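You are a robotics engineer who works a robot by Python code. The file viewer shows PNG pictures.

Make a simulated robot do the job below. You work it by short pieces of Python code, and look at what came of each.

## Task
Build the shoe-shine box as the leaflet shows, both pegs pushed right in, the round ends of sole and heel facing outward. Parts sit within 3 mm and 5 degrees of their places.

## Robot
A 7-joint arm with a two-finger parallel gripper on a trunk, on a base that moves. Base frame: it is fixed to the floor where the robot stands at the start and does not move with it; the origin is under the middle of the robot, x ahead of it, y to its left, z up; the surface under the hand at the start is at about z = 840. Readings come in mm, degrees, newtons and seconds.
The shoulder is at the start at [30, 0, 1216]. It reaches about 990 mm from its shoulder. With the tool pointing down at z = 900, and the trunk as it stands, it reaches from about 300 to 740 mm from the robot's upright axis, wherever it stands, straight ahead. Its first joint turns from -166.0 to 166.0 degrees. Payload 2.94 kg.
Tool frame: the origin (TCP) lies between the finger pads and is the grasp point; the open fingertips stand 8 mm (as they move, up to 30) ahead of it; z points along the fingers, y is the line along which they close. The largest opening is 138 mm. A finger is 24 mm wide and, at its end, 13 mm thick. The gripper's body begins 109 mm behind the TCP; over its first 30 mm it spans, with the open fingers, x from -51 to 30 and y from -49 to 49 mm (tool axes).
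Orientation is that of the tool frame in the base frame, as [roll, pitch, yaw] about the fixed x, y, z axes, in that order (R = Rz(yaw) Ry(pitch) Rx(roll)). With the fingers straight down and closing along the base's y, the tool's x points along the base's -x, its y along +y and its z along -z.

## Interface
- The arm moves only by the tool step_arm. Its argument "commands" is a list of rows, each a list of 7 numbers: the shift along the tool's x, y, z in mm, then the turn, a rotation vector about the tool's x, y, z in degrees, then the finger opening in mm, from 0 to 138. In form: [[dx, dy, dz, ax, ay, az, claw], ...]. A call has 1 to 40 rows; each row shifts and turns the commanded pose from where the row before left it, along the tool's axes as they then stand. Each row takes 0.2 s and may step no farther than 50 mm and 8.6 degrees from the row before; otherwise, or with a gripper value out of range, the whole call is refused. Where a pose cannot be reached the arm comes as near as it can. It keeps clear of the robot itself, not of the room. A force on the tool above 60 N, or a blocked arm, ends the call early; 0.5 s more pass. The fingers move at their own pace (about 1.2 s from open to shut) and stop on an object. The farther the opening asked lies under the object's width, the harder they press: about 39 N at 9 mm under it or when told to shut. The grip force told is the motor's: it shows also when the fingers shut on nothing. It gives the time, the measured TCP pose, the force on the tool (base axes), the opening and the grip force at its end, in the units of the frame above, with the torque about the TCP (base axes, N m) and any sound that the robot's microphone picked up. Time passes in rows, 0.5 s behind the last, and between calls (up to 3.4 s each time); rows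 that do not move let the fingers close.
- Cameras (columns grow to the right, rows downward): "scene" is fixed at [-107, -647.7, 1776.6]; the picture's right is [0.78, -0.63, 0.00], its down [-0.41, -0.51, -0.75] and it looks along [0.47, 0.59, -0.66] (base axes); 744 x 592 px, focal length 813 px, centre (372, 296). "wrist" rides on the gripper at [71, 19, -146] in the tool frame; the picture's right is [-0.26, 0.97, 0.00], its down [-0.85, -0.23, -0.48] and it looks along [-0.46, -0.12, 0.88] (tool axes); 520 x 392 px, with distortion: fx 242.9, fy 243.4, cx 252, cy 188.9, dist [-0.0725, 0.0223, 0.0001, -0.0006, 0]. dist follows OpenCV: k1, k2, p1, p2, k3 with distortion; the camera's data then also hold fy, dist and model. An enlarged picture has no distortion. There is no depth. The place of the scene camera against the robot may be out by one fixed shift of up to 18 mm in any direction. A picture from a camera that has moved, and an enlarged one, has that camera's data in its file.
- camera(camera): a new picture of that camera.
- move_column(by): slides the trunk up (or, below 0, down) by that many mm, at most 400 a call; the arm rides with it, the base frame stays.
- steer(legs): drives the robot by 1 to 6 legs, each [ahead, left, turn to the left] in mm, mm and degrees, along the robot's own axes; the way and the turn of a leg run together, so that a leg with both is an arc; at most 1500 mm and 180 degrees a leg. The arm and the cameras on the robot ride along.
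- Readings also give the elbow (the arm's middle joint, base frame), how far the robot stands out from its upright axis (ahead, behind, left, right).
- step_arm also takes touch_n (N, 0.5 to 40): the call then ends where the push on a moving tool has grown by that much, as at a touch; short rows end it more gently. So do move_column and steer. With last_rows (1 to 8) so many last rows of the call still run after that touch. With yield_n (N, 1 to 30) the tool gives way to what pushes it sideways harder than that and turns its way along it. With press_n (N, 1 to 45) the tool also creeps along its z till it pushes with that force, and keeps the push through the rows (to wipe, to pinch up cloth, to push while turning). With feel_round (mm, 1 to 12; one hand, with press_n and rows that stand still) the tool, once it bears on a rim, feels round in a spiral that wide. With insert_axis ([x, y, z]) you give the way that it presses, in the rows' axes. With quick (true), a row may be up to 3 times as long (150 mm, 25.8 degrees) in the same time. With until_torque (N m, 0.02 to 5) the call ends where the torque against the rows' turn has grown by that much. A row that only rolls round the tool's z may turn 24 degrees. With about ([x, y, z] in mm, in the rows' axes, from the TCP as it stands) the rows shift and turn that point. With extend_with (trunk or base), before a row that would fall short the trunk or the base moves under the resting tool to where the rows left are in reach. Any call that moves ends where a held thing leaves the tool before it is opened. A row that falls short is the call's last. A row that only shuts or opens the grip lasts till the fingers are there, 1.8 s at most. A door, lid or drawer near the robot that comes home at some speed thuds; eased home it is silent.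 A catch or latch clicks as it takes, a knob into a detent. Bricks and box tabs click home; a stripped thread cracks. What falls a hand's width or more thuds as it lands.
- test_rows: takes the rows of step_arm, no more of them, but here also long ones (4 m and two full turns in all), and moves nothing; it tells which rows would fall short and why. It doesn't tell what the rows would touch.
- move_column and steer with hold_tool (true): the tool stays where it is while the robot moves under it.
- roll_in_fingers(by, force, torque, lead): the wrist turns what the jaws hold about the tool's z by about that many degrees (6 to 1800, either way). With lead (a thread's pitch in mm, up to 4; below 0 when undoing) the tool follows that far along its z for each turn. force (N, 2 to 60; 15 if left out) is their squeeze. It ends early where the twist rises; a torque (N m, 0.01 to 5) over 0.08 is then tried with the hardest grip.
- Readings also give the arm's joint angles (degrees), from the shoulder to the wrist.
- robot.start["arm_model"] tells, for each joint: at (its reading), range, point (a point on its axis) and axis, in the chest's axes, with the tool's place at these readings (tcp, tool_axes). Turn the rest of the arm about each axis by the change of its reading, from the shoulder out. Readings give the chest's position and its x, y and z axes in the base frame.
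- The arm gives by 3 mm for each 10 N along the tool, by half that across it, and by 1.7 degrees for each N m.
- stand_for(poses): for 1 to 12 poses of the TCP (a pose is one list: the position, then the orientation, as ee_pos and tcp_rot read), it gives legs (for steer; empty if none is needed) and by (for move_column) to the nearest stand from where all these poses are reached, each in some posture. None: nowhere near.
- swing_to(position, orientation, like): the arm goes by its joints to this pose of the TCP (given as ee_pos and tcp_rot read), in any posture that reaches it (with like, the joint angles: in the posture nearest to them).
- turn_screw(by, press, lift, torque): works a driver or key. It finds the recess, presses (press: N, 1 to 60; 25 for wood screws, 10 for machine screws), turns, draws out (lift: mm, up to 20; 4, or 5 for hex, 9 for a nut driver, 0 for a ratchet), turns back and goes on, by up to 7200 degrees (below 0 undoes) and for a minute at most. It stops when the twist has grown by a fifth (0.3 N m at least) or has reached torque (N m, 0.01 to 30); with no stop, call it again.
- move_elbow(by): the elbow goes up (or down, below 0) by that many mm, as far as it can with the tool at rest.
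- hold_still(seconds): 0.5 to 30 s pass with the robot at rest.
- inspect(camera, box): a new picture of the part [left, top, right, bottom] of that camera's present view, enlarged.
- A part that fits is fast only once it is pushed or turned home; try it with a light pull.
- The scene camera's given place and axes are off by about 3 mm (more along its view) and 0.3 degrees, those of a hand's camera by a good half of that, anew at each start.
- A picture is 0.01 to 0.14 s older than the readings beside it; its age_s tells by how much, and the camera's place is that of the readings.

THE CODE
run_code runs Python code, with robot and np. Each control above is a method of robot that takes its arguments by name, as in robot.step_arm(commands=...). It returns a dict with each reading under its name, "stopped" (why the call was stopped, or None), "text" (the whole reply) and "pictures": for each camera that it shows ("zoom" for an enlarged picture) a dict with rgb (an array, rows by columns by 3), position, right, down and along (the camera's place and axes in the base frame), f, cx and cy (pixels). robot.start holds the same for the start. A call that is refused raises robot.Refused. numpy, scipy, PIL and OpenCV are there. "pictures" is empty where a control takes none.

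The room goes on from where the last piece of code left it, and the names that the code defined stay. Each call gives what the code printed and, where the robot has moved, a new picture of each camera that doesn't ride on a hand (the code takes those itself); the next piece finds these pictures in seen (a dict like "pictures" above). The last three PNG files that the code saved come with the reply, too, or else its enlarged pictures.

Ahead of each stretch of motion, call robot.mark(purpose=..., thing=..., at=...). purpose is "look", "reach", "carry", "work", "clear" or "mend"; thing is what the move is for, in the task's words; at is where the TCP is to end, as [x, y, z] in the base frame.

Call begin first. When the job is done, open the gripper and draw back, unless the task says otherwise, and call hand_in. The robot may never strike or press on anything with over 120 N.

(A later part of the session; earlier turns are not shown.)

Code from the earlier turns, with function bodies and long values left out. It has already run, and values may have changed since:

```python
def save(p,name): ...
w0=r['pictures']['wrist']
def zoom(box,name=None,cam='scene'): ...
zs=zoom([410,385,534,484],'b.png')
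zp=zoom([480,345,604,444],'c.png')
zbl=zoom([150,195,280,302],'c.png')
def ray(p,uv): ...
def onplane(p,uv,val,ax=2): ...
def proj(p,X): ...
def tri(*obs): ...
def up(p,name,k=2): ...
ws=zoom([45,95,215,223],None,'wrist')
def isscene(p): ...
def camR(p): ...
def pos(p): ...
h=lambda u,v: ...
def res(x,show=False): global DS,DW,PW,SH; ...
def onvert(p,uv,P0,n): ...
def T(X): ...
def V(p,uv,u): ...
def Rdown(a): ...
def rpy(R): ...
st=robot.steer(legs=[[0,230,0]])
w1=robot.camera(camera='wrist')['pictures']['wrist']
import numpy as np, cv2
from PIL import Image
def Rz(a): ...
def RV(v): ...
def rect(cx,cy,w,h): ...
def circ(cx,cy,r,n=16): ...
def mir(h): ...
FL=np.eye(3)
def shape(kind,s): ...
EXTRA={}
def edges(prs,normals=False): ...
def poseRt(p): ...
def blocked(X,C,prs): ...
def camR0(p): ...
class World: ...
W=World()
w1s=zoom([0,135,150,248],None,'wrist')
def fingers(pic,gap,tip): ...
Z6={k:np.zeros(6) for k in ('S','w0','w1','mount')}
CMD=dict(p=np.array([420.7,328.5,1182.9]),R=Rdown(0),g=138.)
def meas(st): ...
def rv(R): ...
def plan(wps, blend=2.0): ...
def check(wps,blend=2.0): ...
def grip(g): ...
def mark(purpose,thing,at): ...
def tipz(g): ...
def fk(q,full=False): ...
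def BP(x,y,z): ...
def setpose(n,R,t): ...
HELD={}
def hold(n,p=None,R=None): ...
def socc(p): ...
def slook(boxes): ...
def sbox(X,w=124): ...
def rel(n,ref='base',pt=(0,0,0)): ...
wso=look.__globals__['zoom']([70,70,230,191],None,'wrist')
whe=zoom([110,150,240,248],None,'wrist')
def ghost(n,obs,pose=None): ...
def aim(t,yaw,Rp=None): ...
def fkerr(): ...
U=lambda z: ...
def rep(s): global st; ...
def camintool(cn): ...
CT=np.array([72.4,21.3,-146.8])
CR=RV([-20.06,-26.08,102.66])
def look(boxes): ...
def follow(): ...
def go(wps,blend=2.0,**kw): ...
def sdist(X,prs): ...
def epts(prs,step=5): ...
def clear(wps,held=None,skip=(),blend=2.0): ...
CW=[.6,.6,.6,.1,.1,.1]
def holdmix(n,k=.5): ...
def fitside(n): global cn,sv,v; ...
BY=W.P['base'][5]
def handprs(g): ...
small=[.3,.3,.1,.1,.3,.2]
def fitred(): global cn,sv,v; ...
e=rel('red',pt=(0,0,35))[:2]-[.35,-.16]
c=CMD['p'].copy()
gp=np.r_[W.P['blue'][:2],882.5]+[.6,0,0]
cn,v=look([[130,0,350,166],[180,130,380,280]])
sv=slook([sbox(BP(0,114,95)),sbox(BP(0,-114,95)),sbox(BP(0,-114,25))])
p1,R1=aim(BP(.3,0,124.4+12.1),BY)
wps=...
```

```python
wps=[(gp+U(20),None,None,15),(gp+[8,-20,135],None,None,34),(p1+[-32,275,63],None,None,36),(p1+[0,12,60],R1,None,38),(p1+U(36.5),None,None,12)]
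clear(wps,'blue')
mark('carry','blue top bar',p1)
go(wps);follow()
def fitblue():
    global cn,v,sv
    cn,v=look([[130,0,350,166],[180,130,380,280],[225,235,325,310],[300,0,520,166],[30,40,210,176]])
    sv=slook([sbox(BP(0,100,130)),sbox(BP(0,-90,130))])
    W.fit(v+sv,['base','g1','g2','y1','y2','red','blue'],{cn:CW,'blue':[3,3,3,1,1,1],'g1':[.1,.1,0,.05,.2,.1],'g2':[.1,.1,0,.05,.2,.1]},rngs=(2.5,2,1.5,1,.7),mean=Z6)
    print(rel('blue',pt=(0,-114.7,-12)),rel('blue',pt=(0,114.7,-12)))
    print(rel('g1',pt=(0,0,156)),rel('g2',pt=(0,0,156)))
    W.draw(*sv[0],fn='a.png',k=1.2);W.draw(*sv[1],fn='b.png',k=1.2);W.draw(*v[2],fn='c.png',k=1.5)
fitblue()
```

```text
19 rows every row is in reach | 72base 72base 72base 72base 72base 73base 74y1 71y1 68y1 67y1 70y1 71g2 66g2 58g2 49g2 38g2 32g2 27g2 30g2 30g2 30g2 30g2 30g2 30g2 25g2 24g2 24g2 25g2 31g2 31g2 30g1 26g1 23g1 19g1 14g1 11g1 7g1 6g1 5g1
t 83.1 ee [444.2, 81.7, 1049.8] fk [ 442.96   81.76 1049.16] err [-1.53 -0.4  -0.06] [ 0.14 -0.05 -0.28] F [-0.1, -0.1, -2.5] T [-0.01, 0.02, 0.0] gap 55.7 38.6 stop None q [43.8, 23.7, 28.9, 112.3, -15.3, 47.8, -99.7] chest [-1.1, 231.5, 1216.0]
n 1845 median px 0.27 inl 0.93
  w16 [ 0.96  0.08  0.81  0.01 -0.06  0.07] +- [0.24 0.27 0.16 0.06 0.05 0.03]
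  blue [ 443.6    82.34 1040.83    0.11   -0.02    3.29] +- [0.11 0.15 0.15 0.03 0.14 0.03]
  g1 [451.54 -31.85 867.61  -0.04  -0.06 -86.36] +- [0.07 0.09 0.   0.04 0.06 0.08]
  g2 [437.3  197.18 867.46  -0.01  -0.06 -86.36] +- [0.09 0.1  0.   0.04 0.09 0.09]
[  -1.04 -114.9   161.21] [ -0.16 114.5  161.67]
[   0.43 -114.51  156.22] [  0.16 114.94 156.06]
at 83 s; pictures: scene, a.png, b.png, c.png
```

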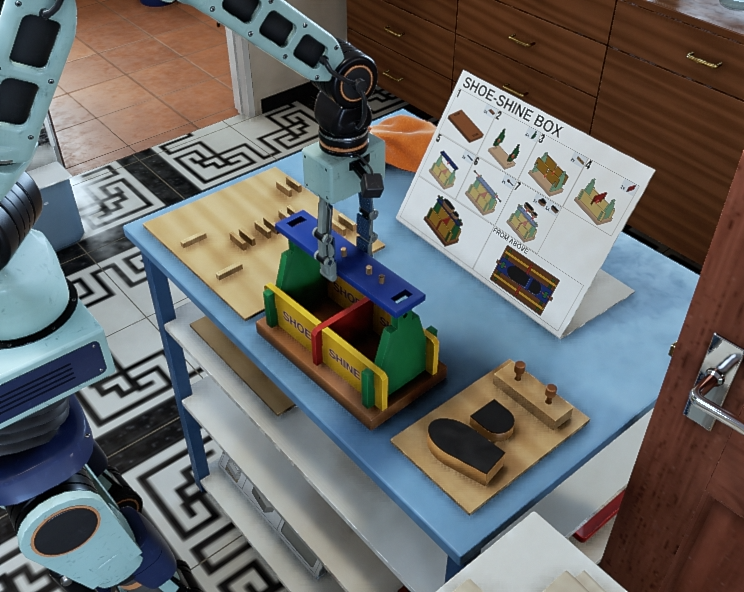

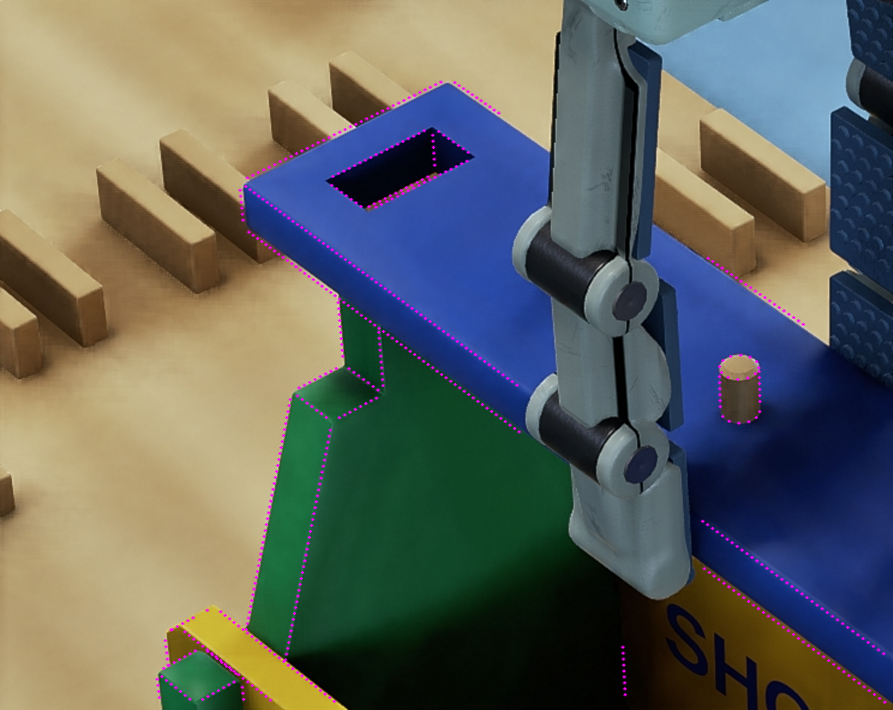

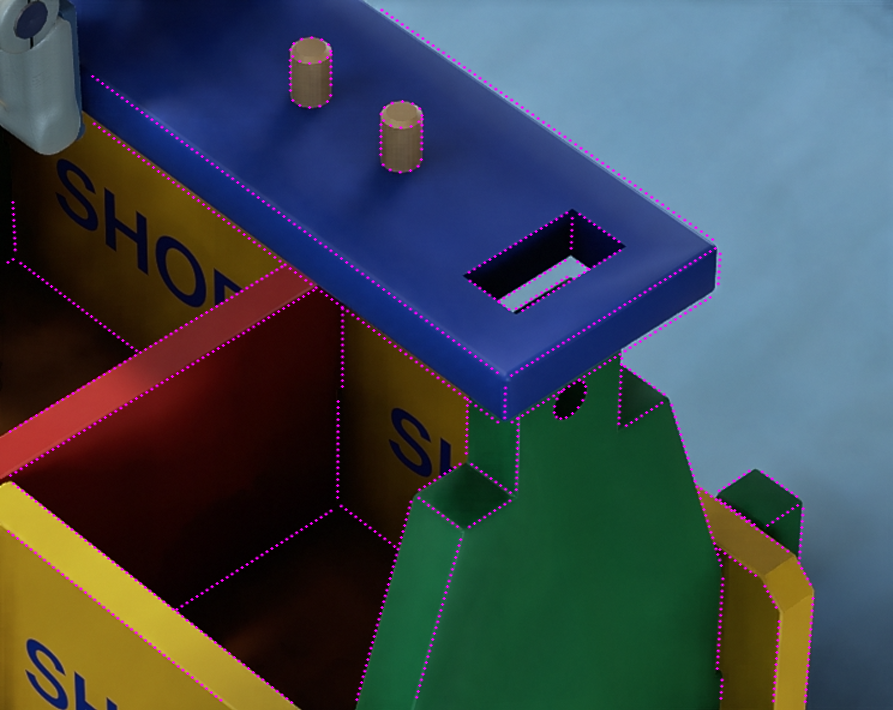

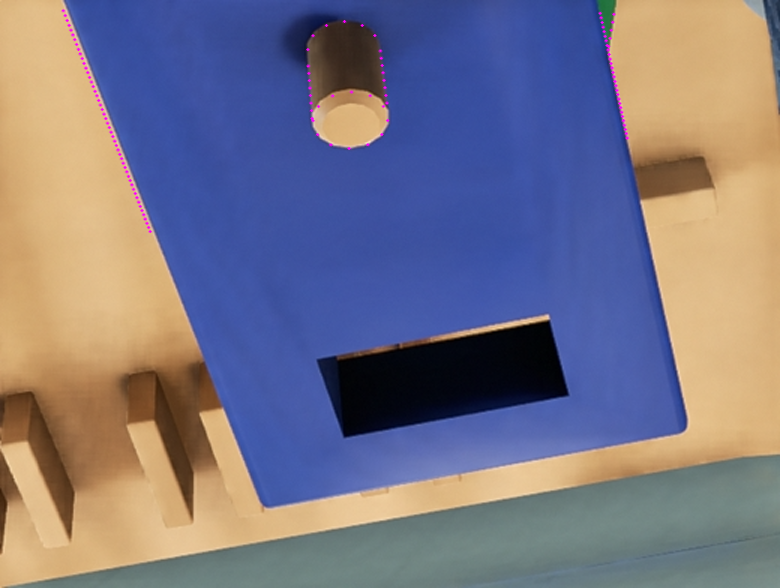

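```python
_look=look
def look(boxes):
    cn,v=_look(boxes)
    for _,q in v: q['occ'][0][2][-1]=([rect(-14,0,74,100)],-150,-109,FL)
    return cn,v
holdmix('blue',.4)
p1,R1=aim(BP(.3,.2,124.4+12.1),BY+.07)
mark('carry','blue top bar',p1)
go([(p1+U(33.2),R1,None,2)],blend=.5,touch_n=6)
follow();fitblue()
```

```text
t 84.1 ee [444.8, 81.6, 1046.7] fk [ 443.97   81.75 1045.05] err [-0.8  -0.74 -0.41] [ 0.11 -0.11  0.1 ] F [0.4, -0.1, -0.5] T [0.0, 0.0, -0.03] gap 55.7 39.0 stop None q [43.6, 24.2, 28.8, 112.4, -15.8, 47.2, -99.8] chest [-1.1, 231.5, 1216.0]
n 2023 median px 0.25 inl 0.93
  w17 [ 0.34  0.67  0.88  0.05 -0.02  0.04] +- [0.23 0.24 0.15 0.05 0.05 0.03]
  blue [ 443.91   83.04 1036.89    0.08   -0.      3.82] +- [0.11 0.14 0.15 0.03 0.13 0.03]
  g1 [451.52 -31.84 867.61  -0.03  -0.05 -86.38] +- [0.07 0.09 0.   0.04 0.06 0.07]
  g2 [437.29 197.18 867.46  -0.01  -0.05 -86.36] +- [0.09 0.1  0.   0.04 0.09 0.09]
[   0.35 -114.22  157.34] [ -0.88 115.18 157.65]
[   0.4  -114.53  156.22] [  0.14 114.92 156.06]
at 84 s; pictures: scene, a.png, b.png, c.png
```

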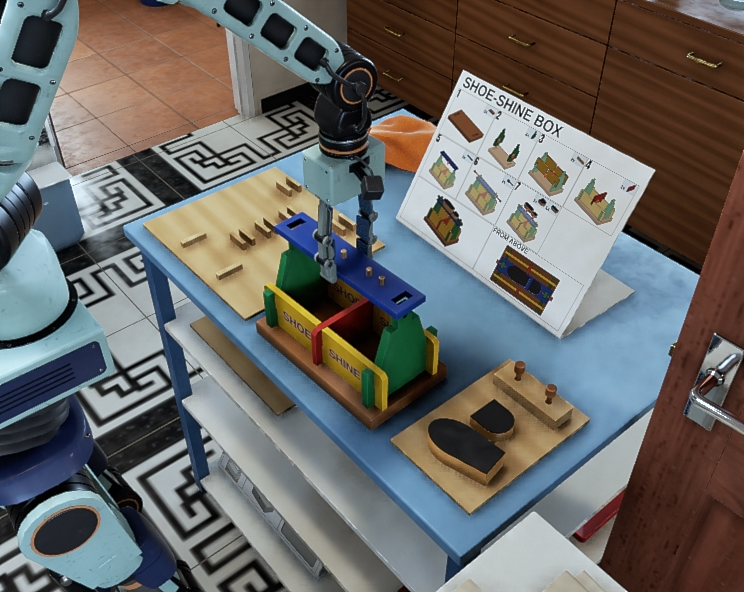

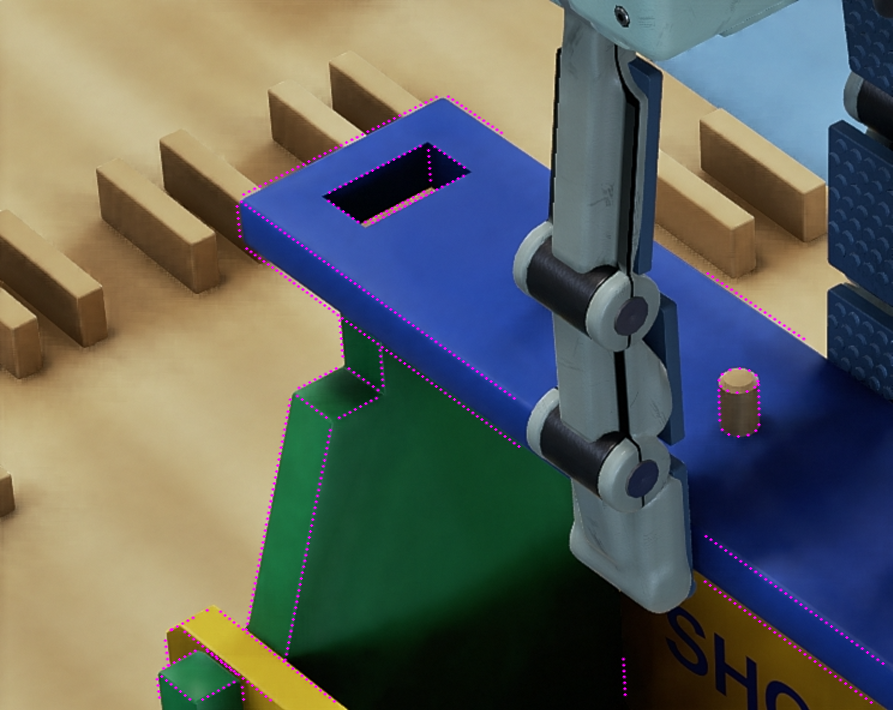

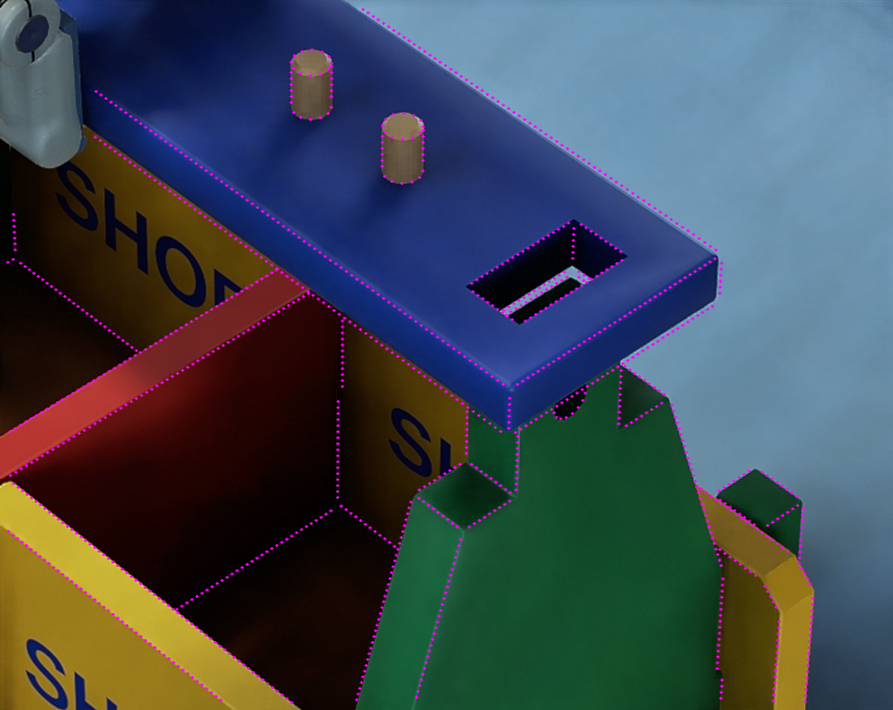

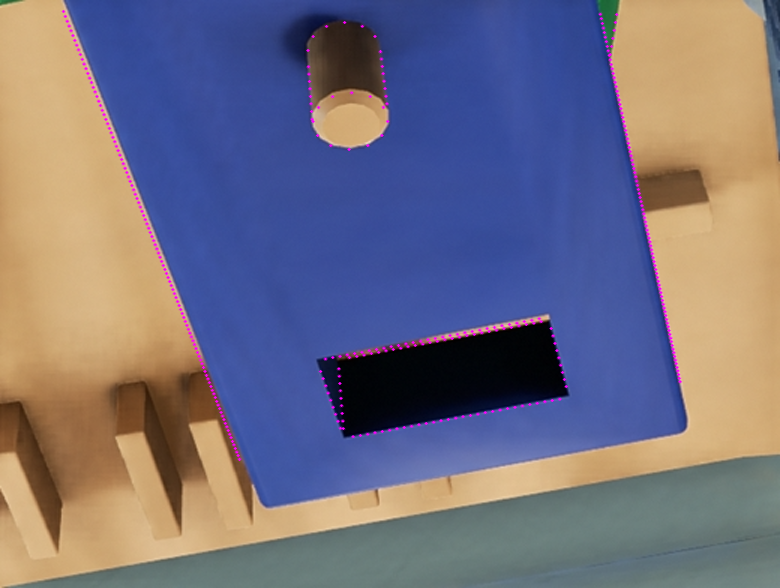

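```python
hold('blue')
p1,R1=aim(BP(.25,.25,124.4+12.1),BY+.17)
go([(p1+U(32.2),R1,None,1.2),(p1+U(28),None,None,2),(p1-U(2),None,None,4.5)],blend=.3,touch_n=8)
follow();fitblue()
```

```text
aim was [ 445.29   82.33 1010.46]
t 87.0 ee [443.6, 82.7, 1015.0] fk [ 444.69   82.49 1012.73] err [-0.6   0.16  0.  ] [0.12 0.02 0.06] F [-1.2, -0.8, 0.4] T [-0.02, 0.03, -0.11] gap 55.7 38.6 stop stopped in row 10: the force on the tool changed by as much as was asked; the commanded pose now lies on the row's line, as far along as the tool got q [42.9, 28.0, 28.4, 113.5, -19.4, 43.2, -96.5] chest [-1.3, 231.5, 1215.8]
    {'stopped in row 10': "the force on the tool changed by as much as was asked; the commanded pose now lies on the row's line, as far along as the tool got"}
n 2138 median px 0.23 inl 0.95
  w18 [ 0.44  0.03  0.59 -0.02  0.01 -0.04] +- [0.19 0.2  0.12 0.05 0.04 0.02]
  blue [ 444.72   82.84 1004.14   -0.03    0.      3.57] +- [0.07 0.11 0.11 0.04 0.14 0.03]
  g1 [451.51 -31.84 867.61  -0.03  -0.07 -86.41] +- [0.07 0.09 0.   0.04 0.06 0.07]
  g2 [437.29 197.16 867.46  -0.01  -0.05 -86.36] +- [0.08 0.09 0.   0.04 0.06 0.09]
[   0.65 -114.49  124.81] [  0.43 114.91 124.68]
[   0.38 -114.47  156.22] [  0.15 114.91 156.06]
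at 87 s; pictures: scene, a.png, b.png, c.png
```

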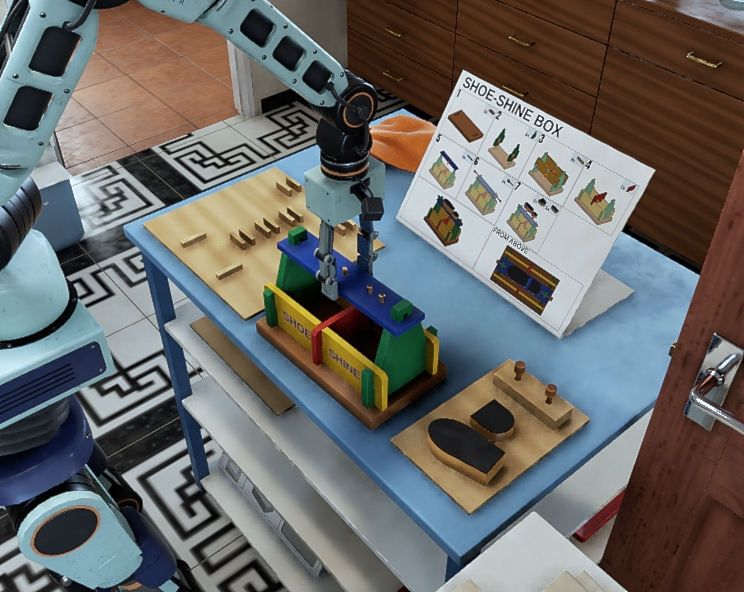

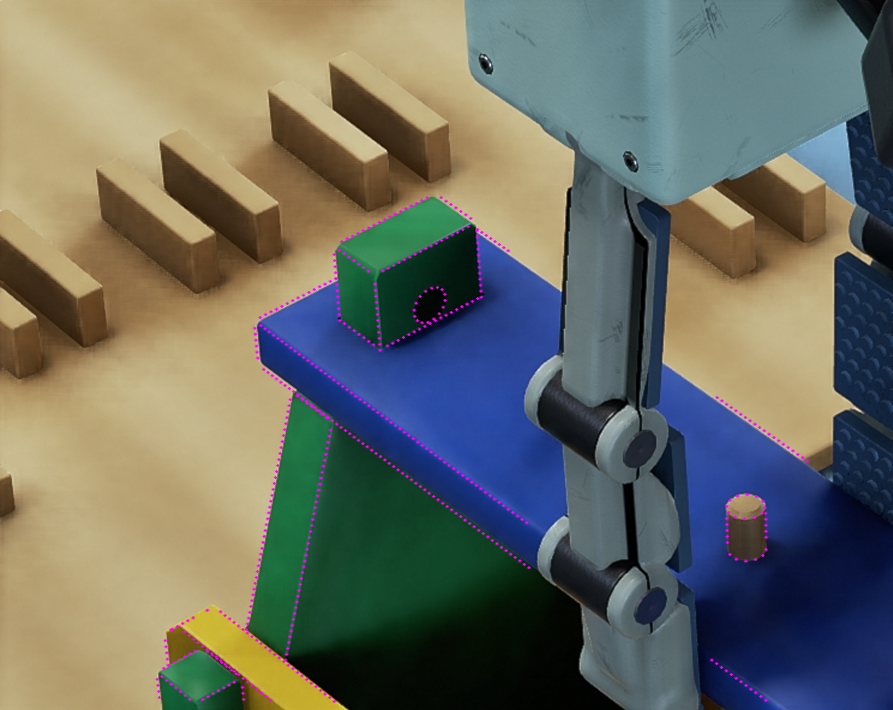

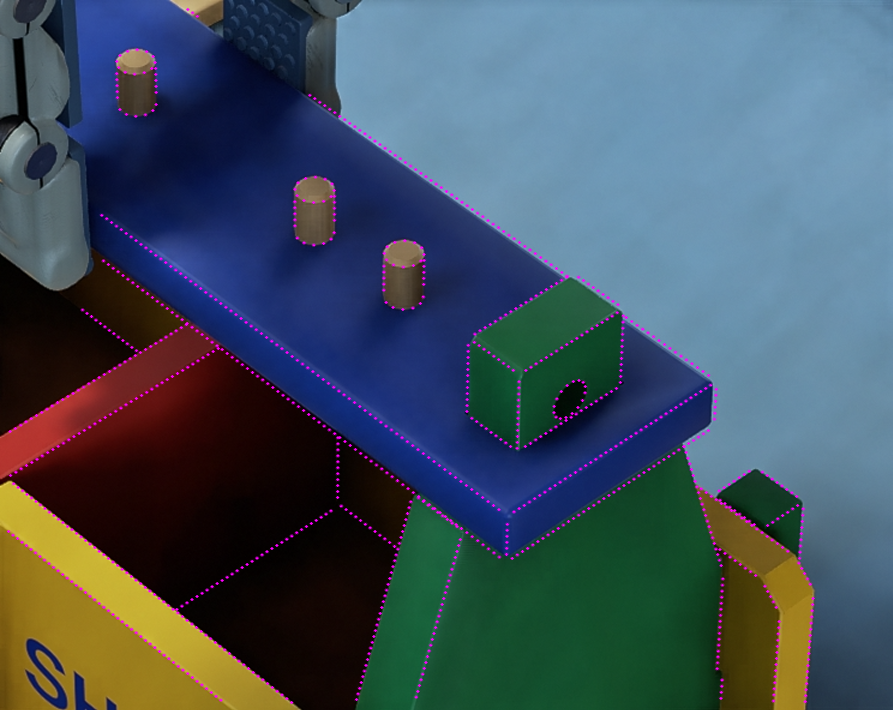

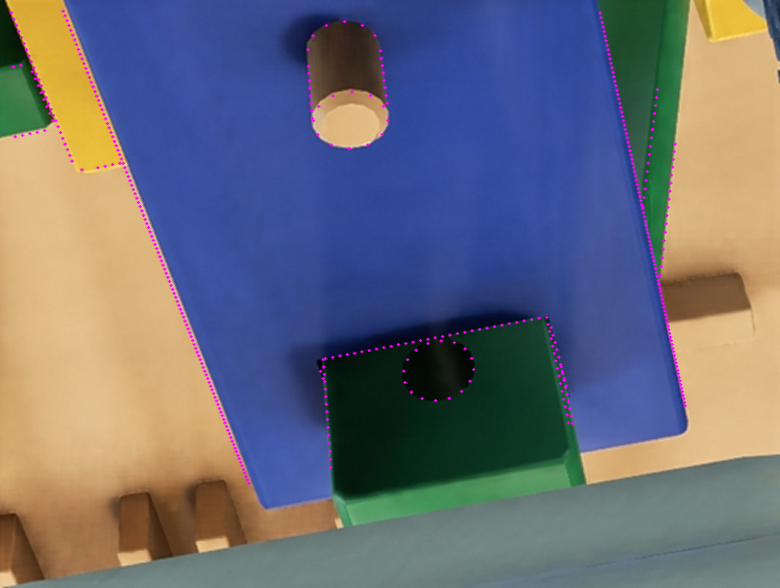

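```python
up(w1s,'a.png');up(whe,'b.png');up(wso,'c.png')
```

```text
at 87 s; pictures: a.png, b.png, c.png
```

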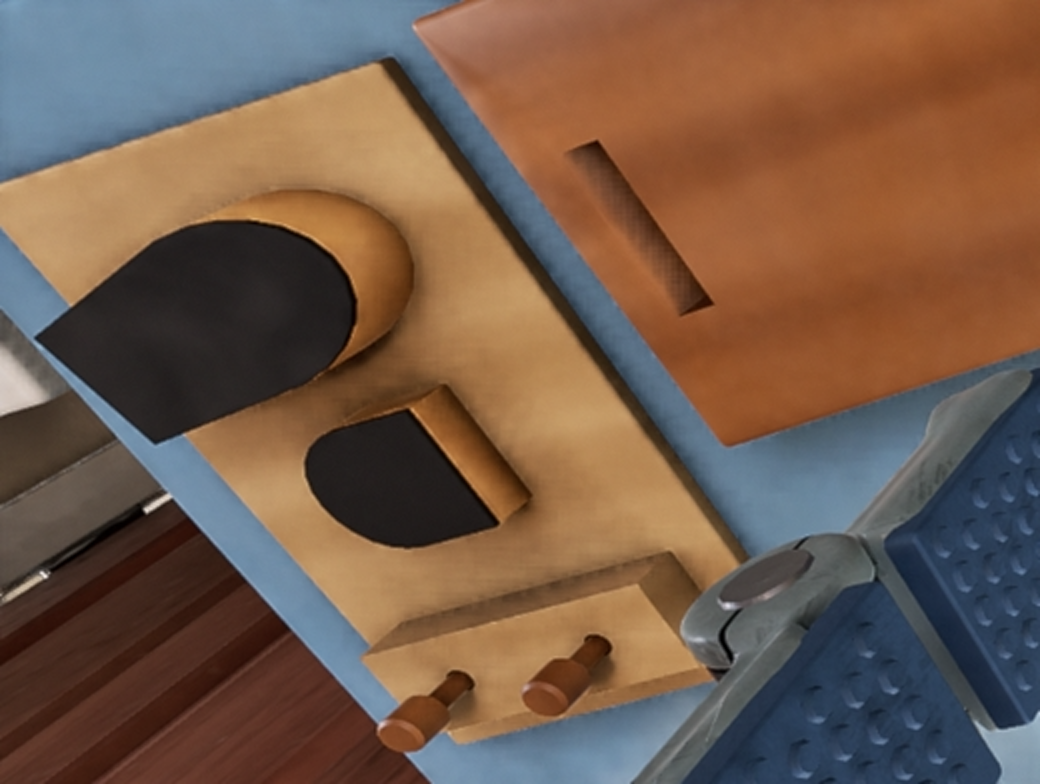

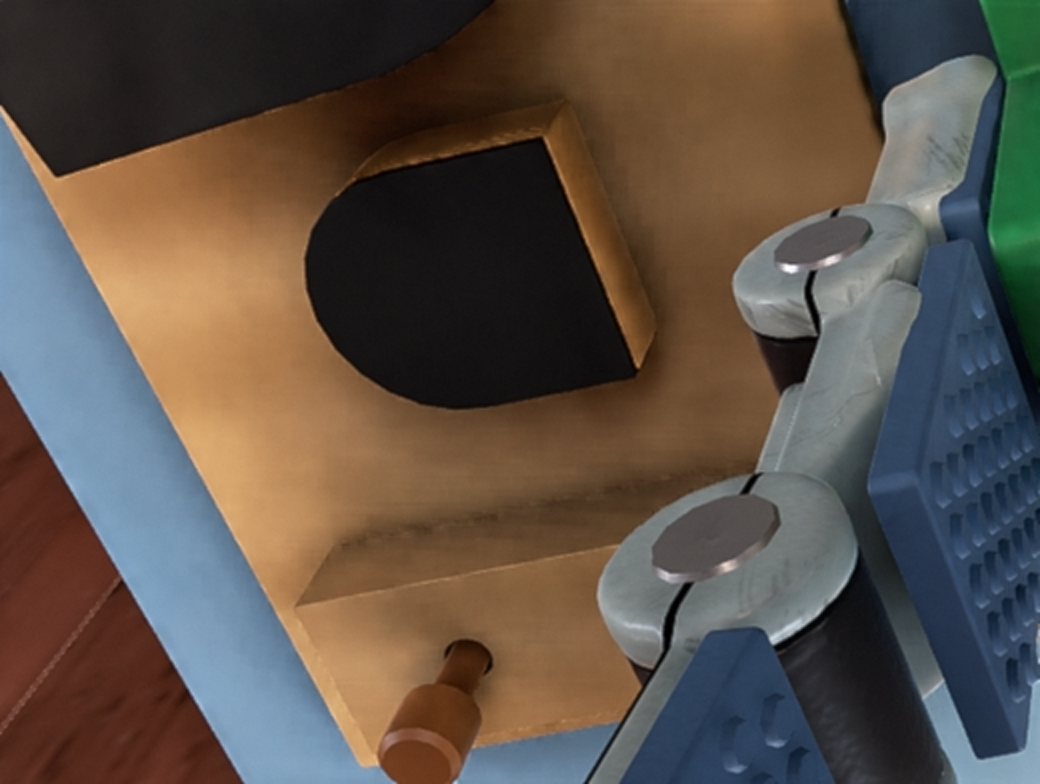

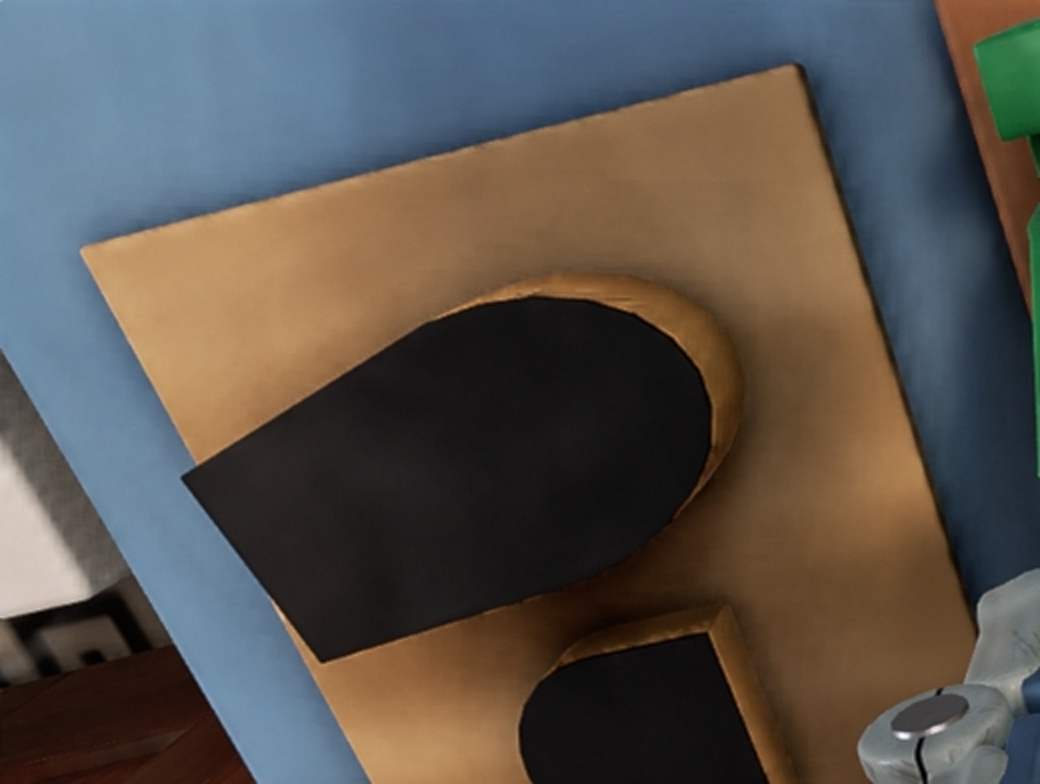

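```python
pA=W.tri(('S',zp,(241,114)),('w1',w1s,h(543,699)));pB=W.tri(('S',zp,(429,253)),('w1',w1s,h(399,736)),('w3',whe,h(418,763)));print(pA,pB)
print('block',W.tri(('S',zp,(86,175)),('w1',w1s,h(636,585))),W.tri(('S',zp,(452,454)),('w1',w1s,h(364,657)),('w3',whe,h(297,606))),W.tri(('S',zp,(559,375)),('w1',w1s,h(443,733))))
s1=W.tri(('S',zs,(460,531)),('w3',wso,h(181,478)));s2=W.tri(('S',zs,(571,404)),('w3',wso,h(321,662)));print(s1,s2)
h1=W.tri(('S',zs,(362,186)),('w3',whe,h(541,138)));h2=W.tri(('S',zs,(505,83)),('w3',whe,h(636,378)));print(h1,h2)
# outline of sole in top plane from two views
def ortho(cn,pic,z,x0,x1,y0,y1,k=5):
    xs=np.arange(x0,x1,1/k);ys=np.arange(y0,y1,1/k);X,Y=np.meshgrid(xs,ys[::-1]);uv=W.proj(cn,pic,np.c_[X.ravel(),Y.ravel(),np.full(X.size,z)]).astype(np.float32)
    return cv2.remap(pic['rgb'],uv[:,0].reshape(X.shape),uv[:,1].reshape(X.shape),cv2.INTER_LINEAR)
zz=(s1[0][2]+s2[0][2])/2
Image.fromarray(np.hstack([ortho('S',zs,zz,400,490,-245,-115),ortho('w3',wso,zz,400,490,-245,-115)])).save('a.png')
zd=zoom([600,290,744,440],'b.png')
```

```text
(array([ 592.55, -138.43,  902.52]), array([0.08, 0.08])) (array([ 593.97, -198.39,  902.78]), array([0.15, 0.26, 0.41]))
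block (array([ 572.63, -109.83,  870.7 ]), array([0.37, 0.37])) (array([ 575.81, -228.24,  870.11]), array([0.15, 0.34, 0.41])) (array([ 617.12, -226.3 ,  867.13]), array([0.17, 0.17]))
(array([ 430.73, -235.56,  877.8 ]), array([0.23, 0.23])) (array([ 474.98, -226.5 ,  878.02]), array([0.18, 0.18]))
(array([ 488.56, -145.25,  868.73]), array([0.05, 0.05])) (array([ 538.25, -144.1 ,  869.76]), array([0.29, 0.29]))
at 87 s; pictures: a.png, b.png
```

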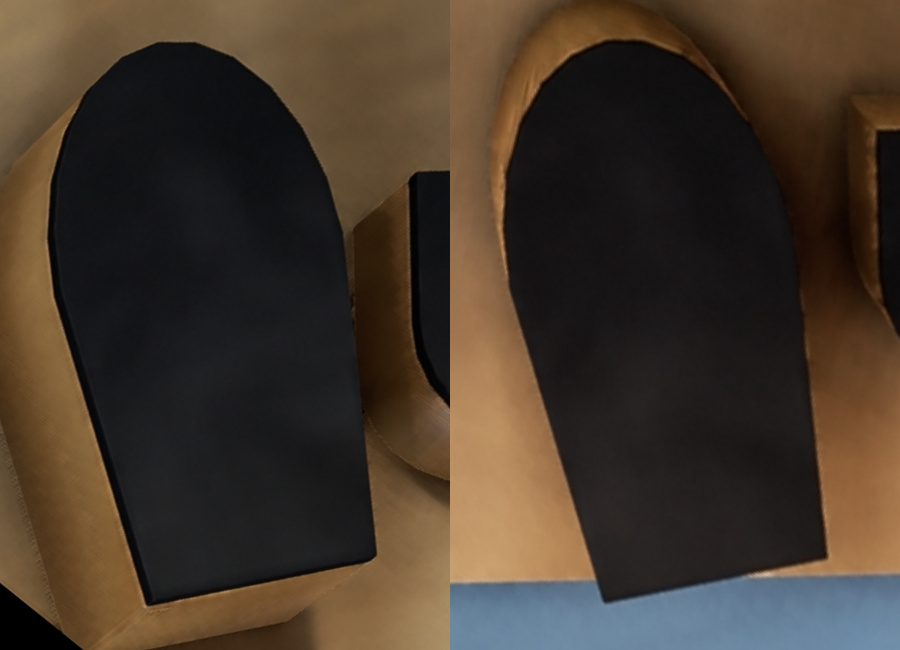

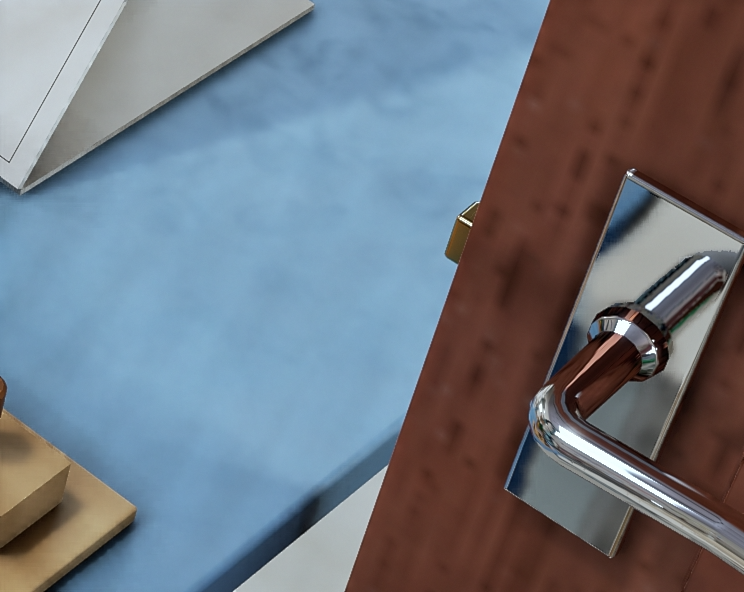

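```python
print('latch',tri((zd,(463,232)),(w1,(16,313))),'plate',tri((zd,(630,340)),(w0,(58,310))),'bend',tri((zd,(548,410)),(w0,(42,290))))
def foot(s):
    w0_,w1_,l1,L,hh=s
    return [([[(w0_,0)]+[(w1_*np.cos(a),l1+(L-l1)*np.sin(a)) for a in np.linspace(0,np.pi,15)]+[(-w0_,0)]],-hh,0,FL)]
EXTRA['sole']=foot;EXTRA['heel']=foot
W.P['_sole']=np.array([22.6,29,62,110,29.5]);W.P['_heel']=np.array([25,25,27,52,21.])
m=(s1[0]+s2[0])/2;W.add('sole','sole',list(m)+[0,0,11.5]);m=(h1[0]+h2[0])/2;W.add('heel','heel',list(m)+[0,0,181.4])
W.P['_peg']=np.array([8,16,4,36.]);W.add('pA','peg',list(pA[0]-U(16))+[0,0,0]);W.add('pB','peg',list(pB[0]-U(16))+[0,0,0])
W.P['_slabB']=np.array([40,119,22.]);W.add('block','slabB',[594,-168.6,870,0,0,1.5])
W.P['_slabT']=np.array([248,159,8.]);W.add('tray2','slabT',[508,-171,848.5,0,0,1.4])
fingers(whe,14,30);fingers(w1s,138,8)
vv=[('S',zs),('S',zp),('w1',w1s),('w3',whe),('w3',wso),('w0',ws)]
fl=[3,3,3,0,0,3]
W.fit(vv,['sole','heel','pA','pB','block','tray2'],{'sole':fl,'heel':fl,'block':fl,'tray2':fl,'pA':[2,2,2,1,1,0],'pB':[2,2,2,1,1,0],'_sole':2,'_heel':2,'_peg':[1,1,1,0],'_slabB':2,'_slabT':2},rngs=(2.5,2,1.5,1,.7))
W.draw('S',zp,fn='a.png',k=1.2);W.draw('S',zs,fn='b.png',k=1.2)
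```

```text
latch (array([ 689.61, -307.53, 1001.79]), [0.1, 0.1]) plate (array([ 670.33, -379.2 , 1026.49]), [4.05, 4.05]) bend (array([ 619.87, -380.89, 1023.89]), [1.52, 1.52])
n 2286 median px 0.2 inl 0.95
  sole [ 452.93 -231.01  878.14    0.      0.     11.39] +- [0.12 0.11 0.15 0.   0.   0.12]
  heel [ 513.01 -144.23  869.62    0.      0.    181.18] +- [0.18 0.14 0.23 0.   0.   0.33]
  block [ 594.19 -168.59  871.22    0.      0.      1.26] +- [0.19 0.14 0.25 0.   0.   0.1 ]
  tray2 [ 508.49 -170.54  849.04    0.      0.      1.23] +- [0.07 0.05 0.12 0.   0.   0.03]
  pA [ 592.84 -138.62  888.41    0.03   -0.17    0.  ] +- [0.34 0.25 0.46 0.71 0.81 0.  ]
  pB [ 594.04 -198.51  888.63    0.19   -0.21    0.  ] +- [0.18 0.12 0.29 0.57 0.72 0.  ]
  _sole [ 22.79  28.83  64.34 109.51  27.87] +- [0.12 0.11 0.66 0.21 0.25]
  _heel [25.19 25.36 29.03 54.02 19.41] +- [0.24 0.23 0.83 0.24 0.39]
  _peg [ 7.8  13.48  3.93 36.  ] +- [0.08 0.32 0.12 0.  ]
  _slabB [ 41.48 119.47  21.45] +- [0.16 0.21 0.18]
  _slabT [248.85 159.25   6.49] +- [0.14 0.12 0.23]
at 87 s; pictures: a.png, b.png
```

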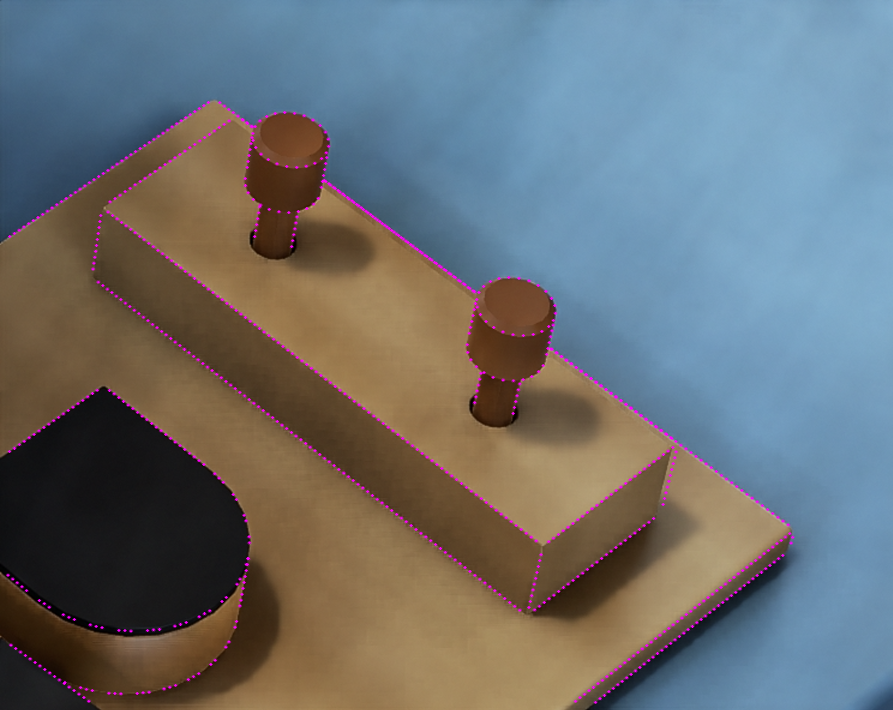

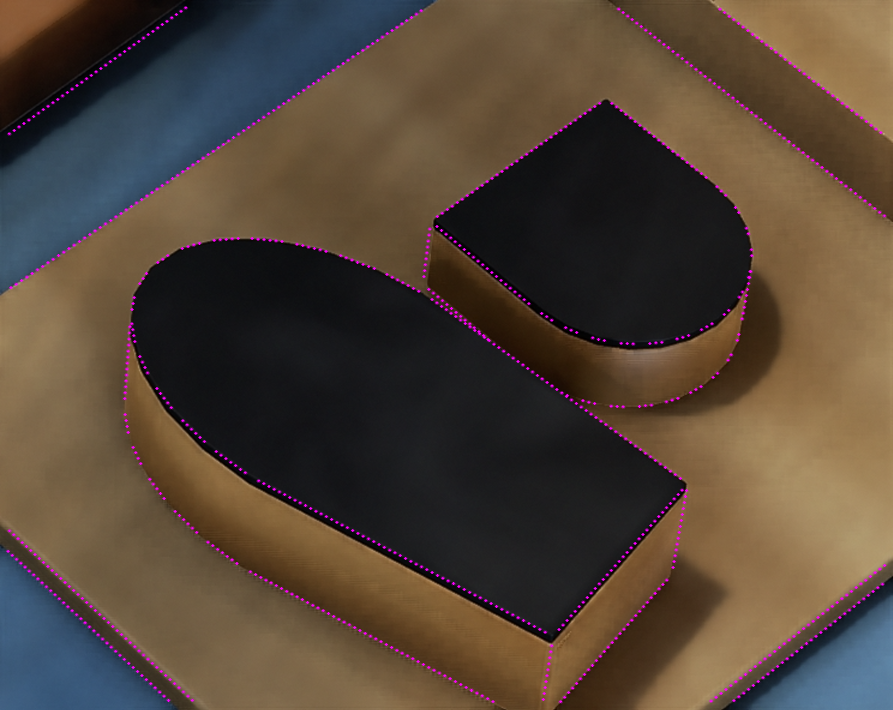

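```python
W.P['_slabD']=np.array([110,700,1200.]);W.add('door','slabD',[660,-655,2000,0,0,0])
AL=50
def Rtilt(yaw,t): return Rz(yaw)@RV([0,-t,0])@Rdown(0)   # t>0: fingers point toward +x of yaw frame
Rg=Rtilt(10,AL);print(Rg)
hc=W.P['pA'][:3]+U(7)
gp=hc-Rg[:,2]*(29.5-6.5)
c=CMD['p'].copy()
mark('clear','blue top bar',c+U(55))
grip(70)
wps=[(c+U(52),None,66,22),(np.array([520,-90,1060]),Rtilt(35,30),40,38),(gp-Rg[:,2]*50+U(15),Rg,34,34),(gp-Rg[:,2]*22,None,34,18)]
clear(wps)
```

```text
[[-0.63 -0.17  0.75]
 [-0.11  0.98  0.13]
 [-0.77  0.   -0.64]]
t 87.8 ee [444.7, 82.4, 1014.4] fk [ 444.81   82.34 1011.88] err [-0.48  0.02 -0.85] [0.08 0.03 0.04] F [-0.33, 0.22, 0.2] T [0.0, 0.01, 0.01] gap 69.6 0.1 stop None q [42.8, 28.1, 28.3, 113.5, -19.5, 43.1, -96.4] chest [-1.2, 231.5, 1215.8]
19 rows every row is in reach | 7blue 6blue 6blue 6blue 7blue 14blue 23blue 27blue 30blue 28blue 26blue 20blue 18blue 18blue 16blue 14blue 14blue 14g1 11g1 9g1 15g1 22g1 26g1 28blue 33blue 29blue 30blue 36blue 43blue 49blue 56y2 49pA 41pA 34pA 26pA 21pA 17pA 15pA 14pA
at 88 s; pictures: scene
```

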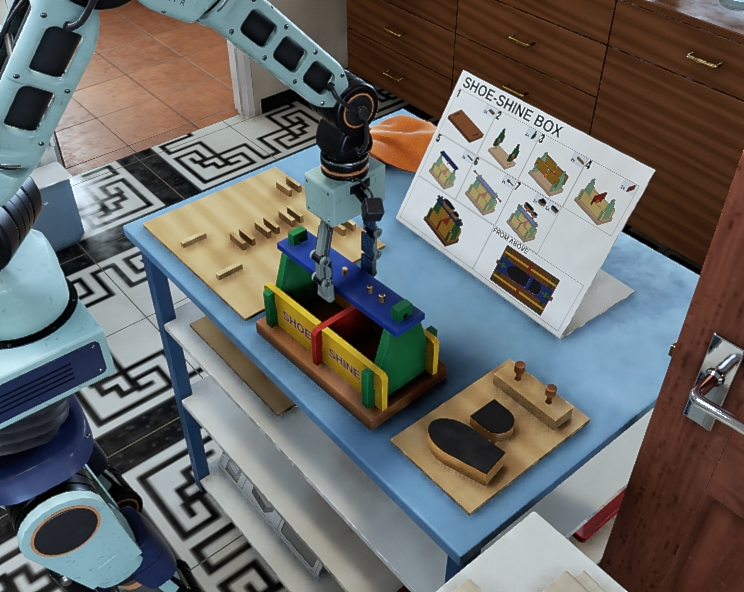

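```python
wps=[(c+U(62),None,66,24),(np.array([528,-105,1070]),Rtilt(35,30),40,38),(gp-Rg[:,2]*50+U(15),Rg,34,34),(gp-Rg[:,2]*22,None,34,18)]
clear(wps)
mark('reach','peg',gp)
go(wps)
w=robot.camera(camera='wrist')['pictures']['wrist']; up(w,'c.png',1.5)
cn,v=look([[180,90,330,203],[100,20,400,246],[160,0,380,166]])
sv=slook([sbox(W.P['pA'][:3]-[10,10,0])])
W.fit(v+sv,['pA','pB','block','tray2','heel'],{cn:[1,1,1,.15,.15,.15],'pA':[.5,.5,.5,.5,.5,0],'_peg':[.3,.5,.3,0]},rngs=(2.5,2,1.5,1,.7),mean=Z6)
W.draw(*v[0],fn='a.png');W.draw(*sv[0],fn='b.png',k=1.2)
```

```text
19 rows every row is in reach | 7blue 6blue 6blue 6blue 8blue 18blue 28blue 34blue 37blue 36blue 34blue 29blue 28blue 27blue 25blue 24blue 21g1 18g1 16g1 19g1 24g1 33g1 40blue 43blue 48blue 45blue 44blue 45blue 50blue 54blue 59blue 50pA 42pA 34pA 27pA 21pA 17pA 15pA 14pA
t 92.1 ee [559.8, -145.9, 926.0] fk [ 559.32 -145.76  924.03] err [ 0.43 -1.15 -0.3 ] [-0.   -0.22 -0.09] F [0.5, 0.7, 0.3] T [-0.02, -0.03, -0.01] gap 34.9 0.0 stop None q [82.9, 68.2, 44.5, 93.4, 33.2, 14.9, -109.2] chest [-1.2, 231.5, 1215.8]
n 972 median px 0.25 inl 0.94
  w19 [ 0.59  1.29  0.93  0.03 -0.43  0.  ] +- [0.22 0.24 0.3  0.09 0.07 0.06]
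  pA [ 592.85 -138.57  888.74    0.07   -0.21    0.  ] +- [0.44 0.12 0.23 0.37 0.49 0.  ]
  _peg [ 7.82 13.36  3.9  36.  ] +- [0.07 0.19 0.09 0.  ]
at 92 s; pictures: scene, c.png, a.png, b.png
```

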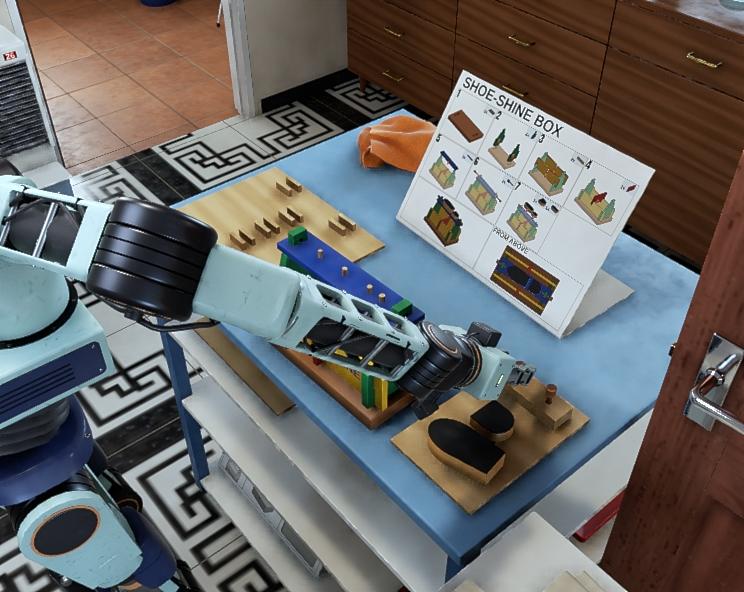

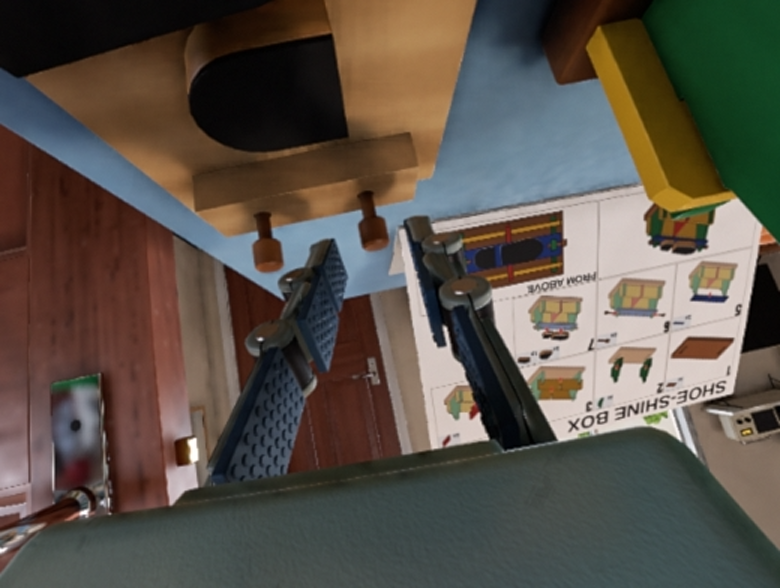

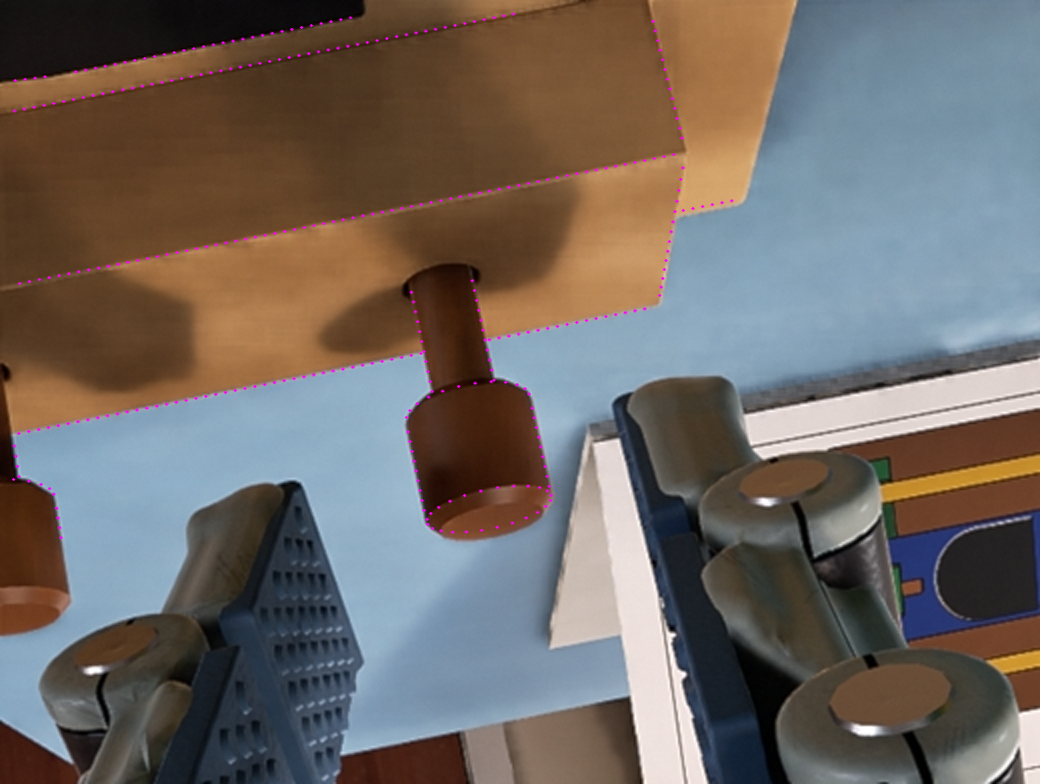

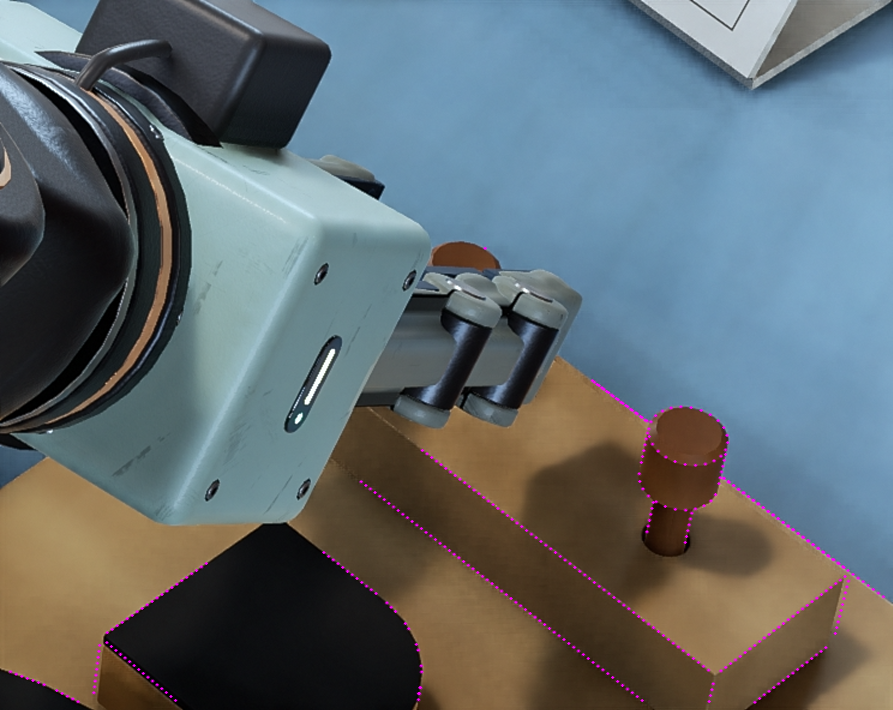

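```python
p,R,pts=fk(st['joint angles'],True);print(pts,st['elbow'])
def toolvis(cn):
    Rc,tc=W.camRt(cn);R=Rc@CR.T;return tc-R@CT,R
pv,Rv=toolvis(cn);print(pv,rv(Rv@CMD['R'].T))
hc=W.P['pA'][:3]+U(7);print('head in tool',Rv.T@(hc-pv))
for uv,x in (((299,481),12),((613,403),12),((363,662),-12)):
    print(Rv.T@(W.hit(cn,v[0][1],h(*uv),pv+Rv[:,0]*x,Rv[:,0])-pv))
```

```text
[[  29.7   230.3  1074.7 ]
 [  29.7   230.3  1214.7 ]
 [  42.05  130.79 1254.79]
 [  95.91 -107.41 1325.7 ]
 [ 181.96 -152.77 1260.61]
 [ 353.32 -181.62 1097.99]
 [ 406.32 -172.4  1053.2 ]] [98.1, -107.6, 1330.5]
[ 560.2  -144.44  926.17] [ 0.02 -0.65 -0.09]
head in tool [ 2.49  0.21 44.95]
[ 12.   -17.89  26.97]
[12.   18.2  26.08]
[-12.   -17.9   27.43]
at 92 s; pictures: none, as the robot has not moved
```

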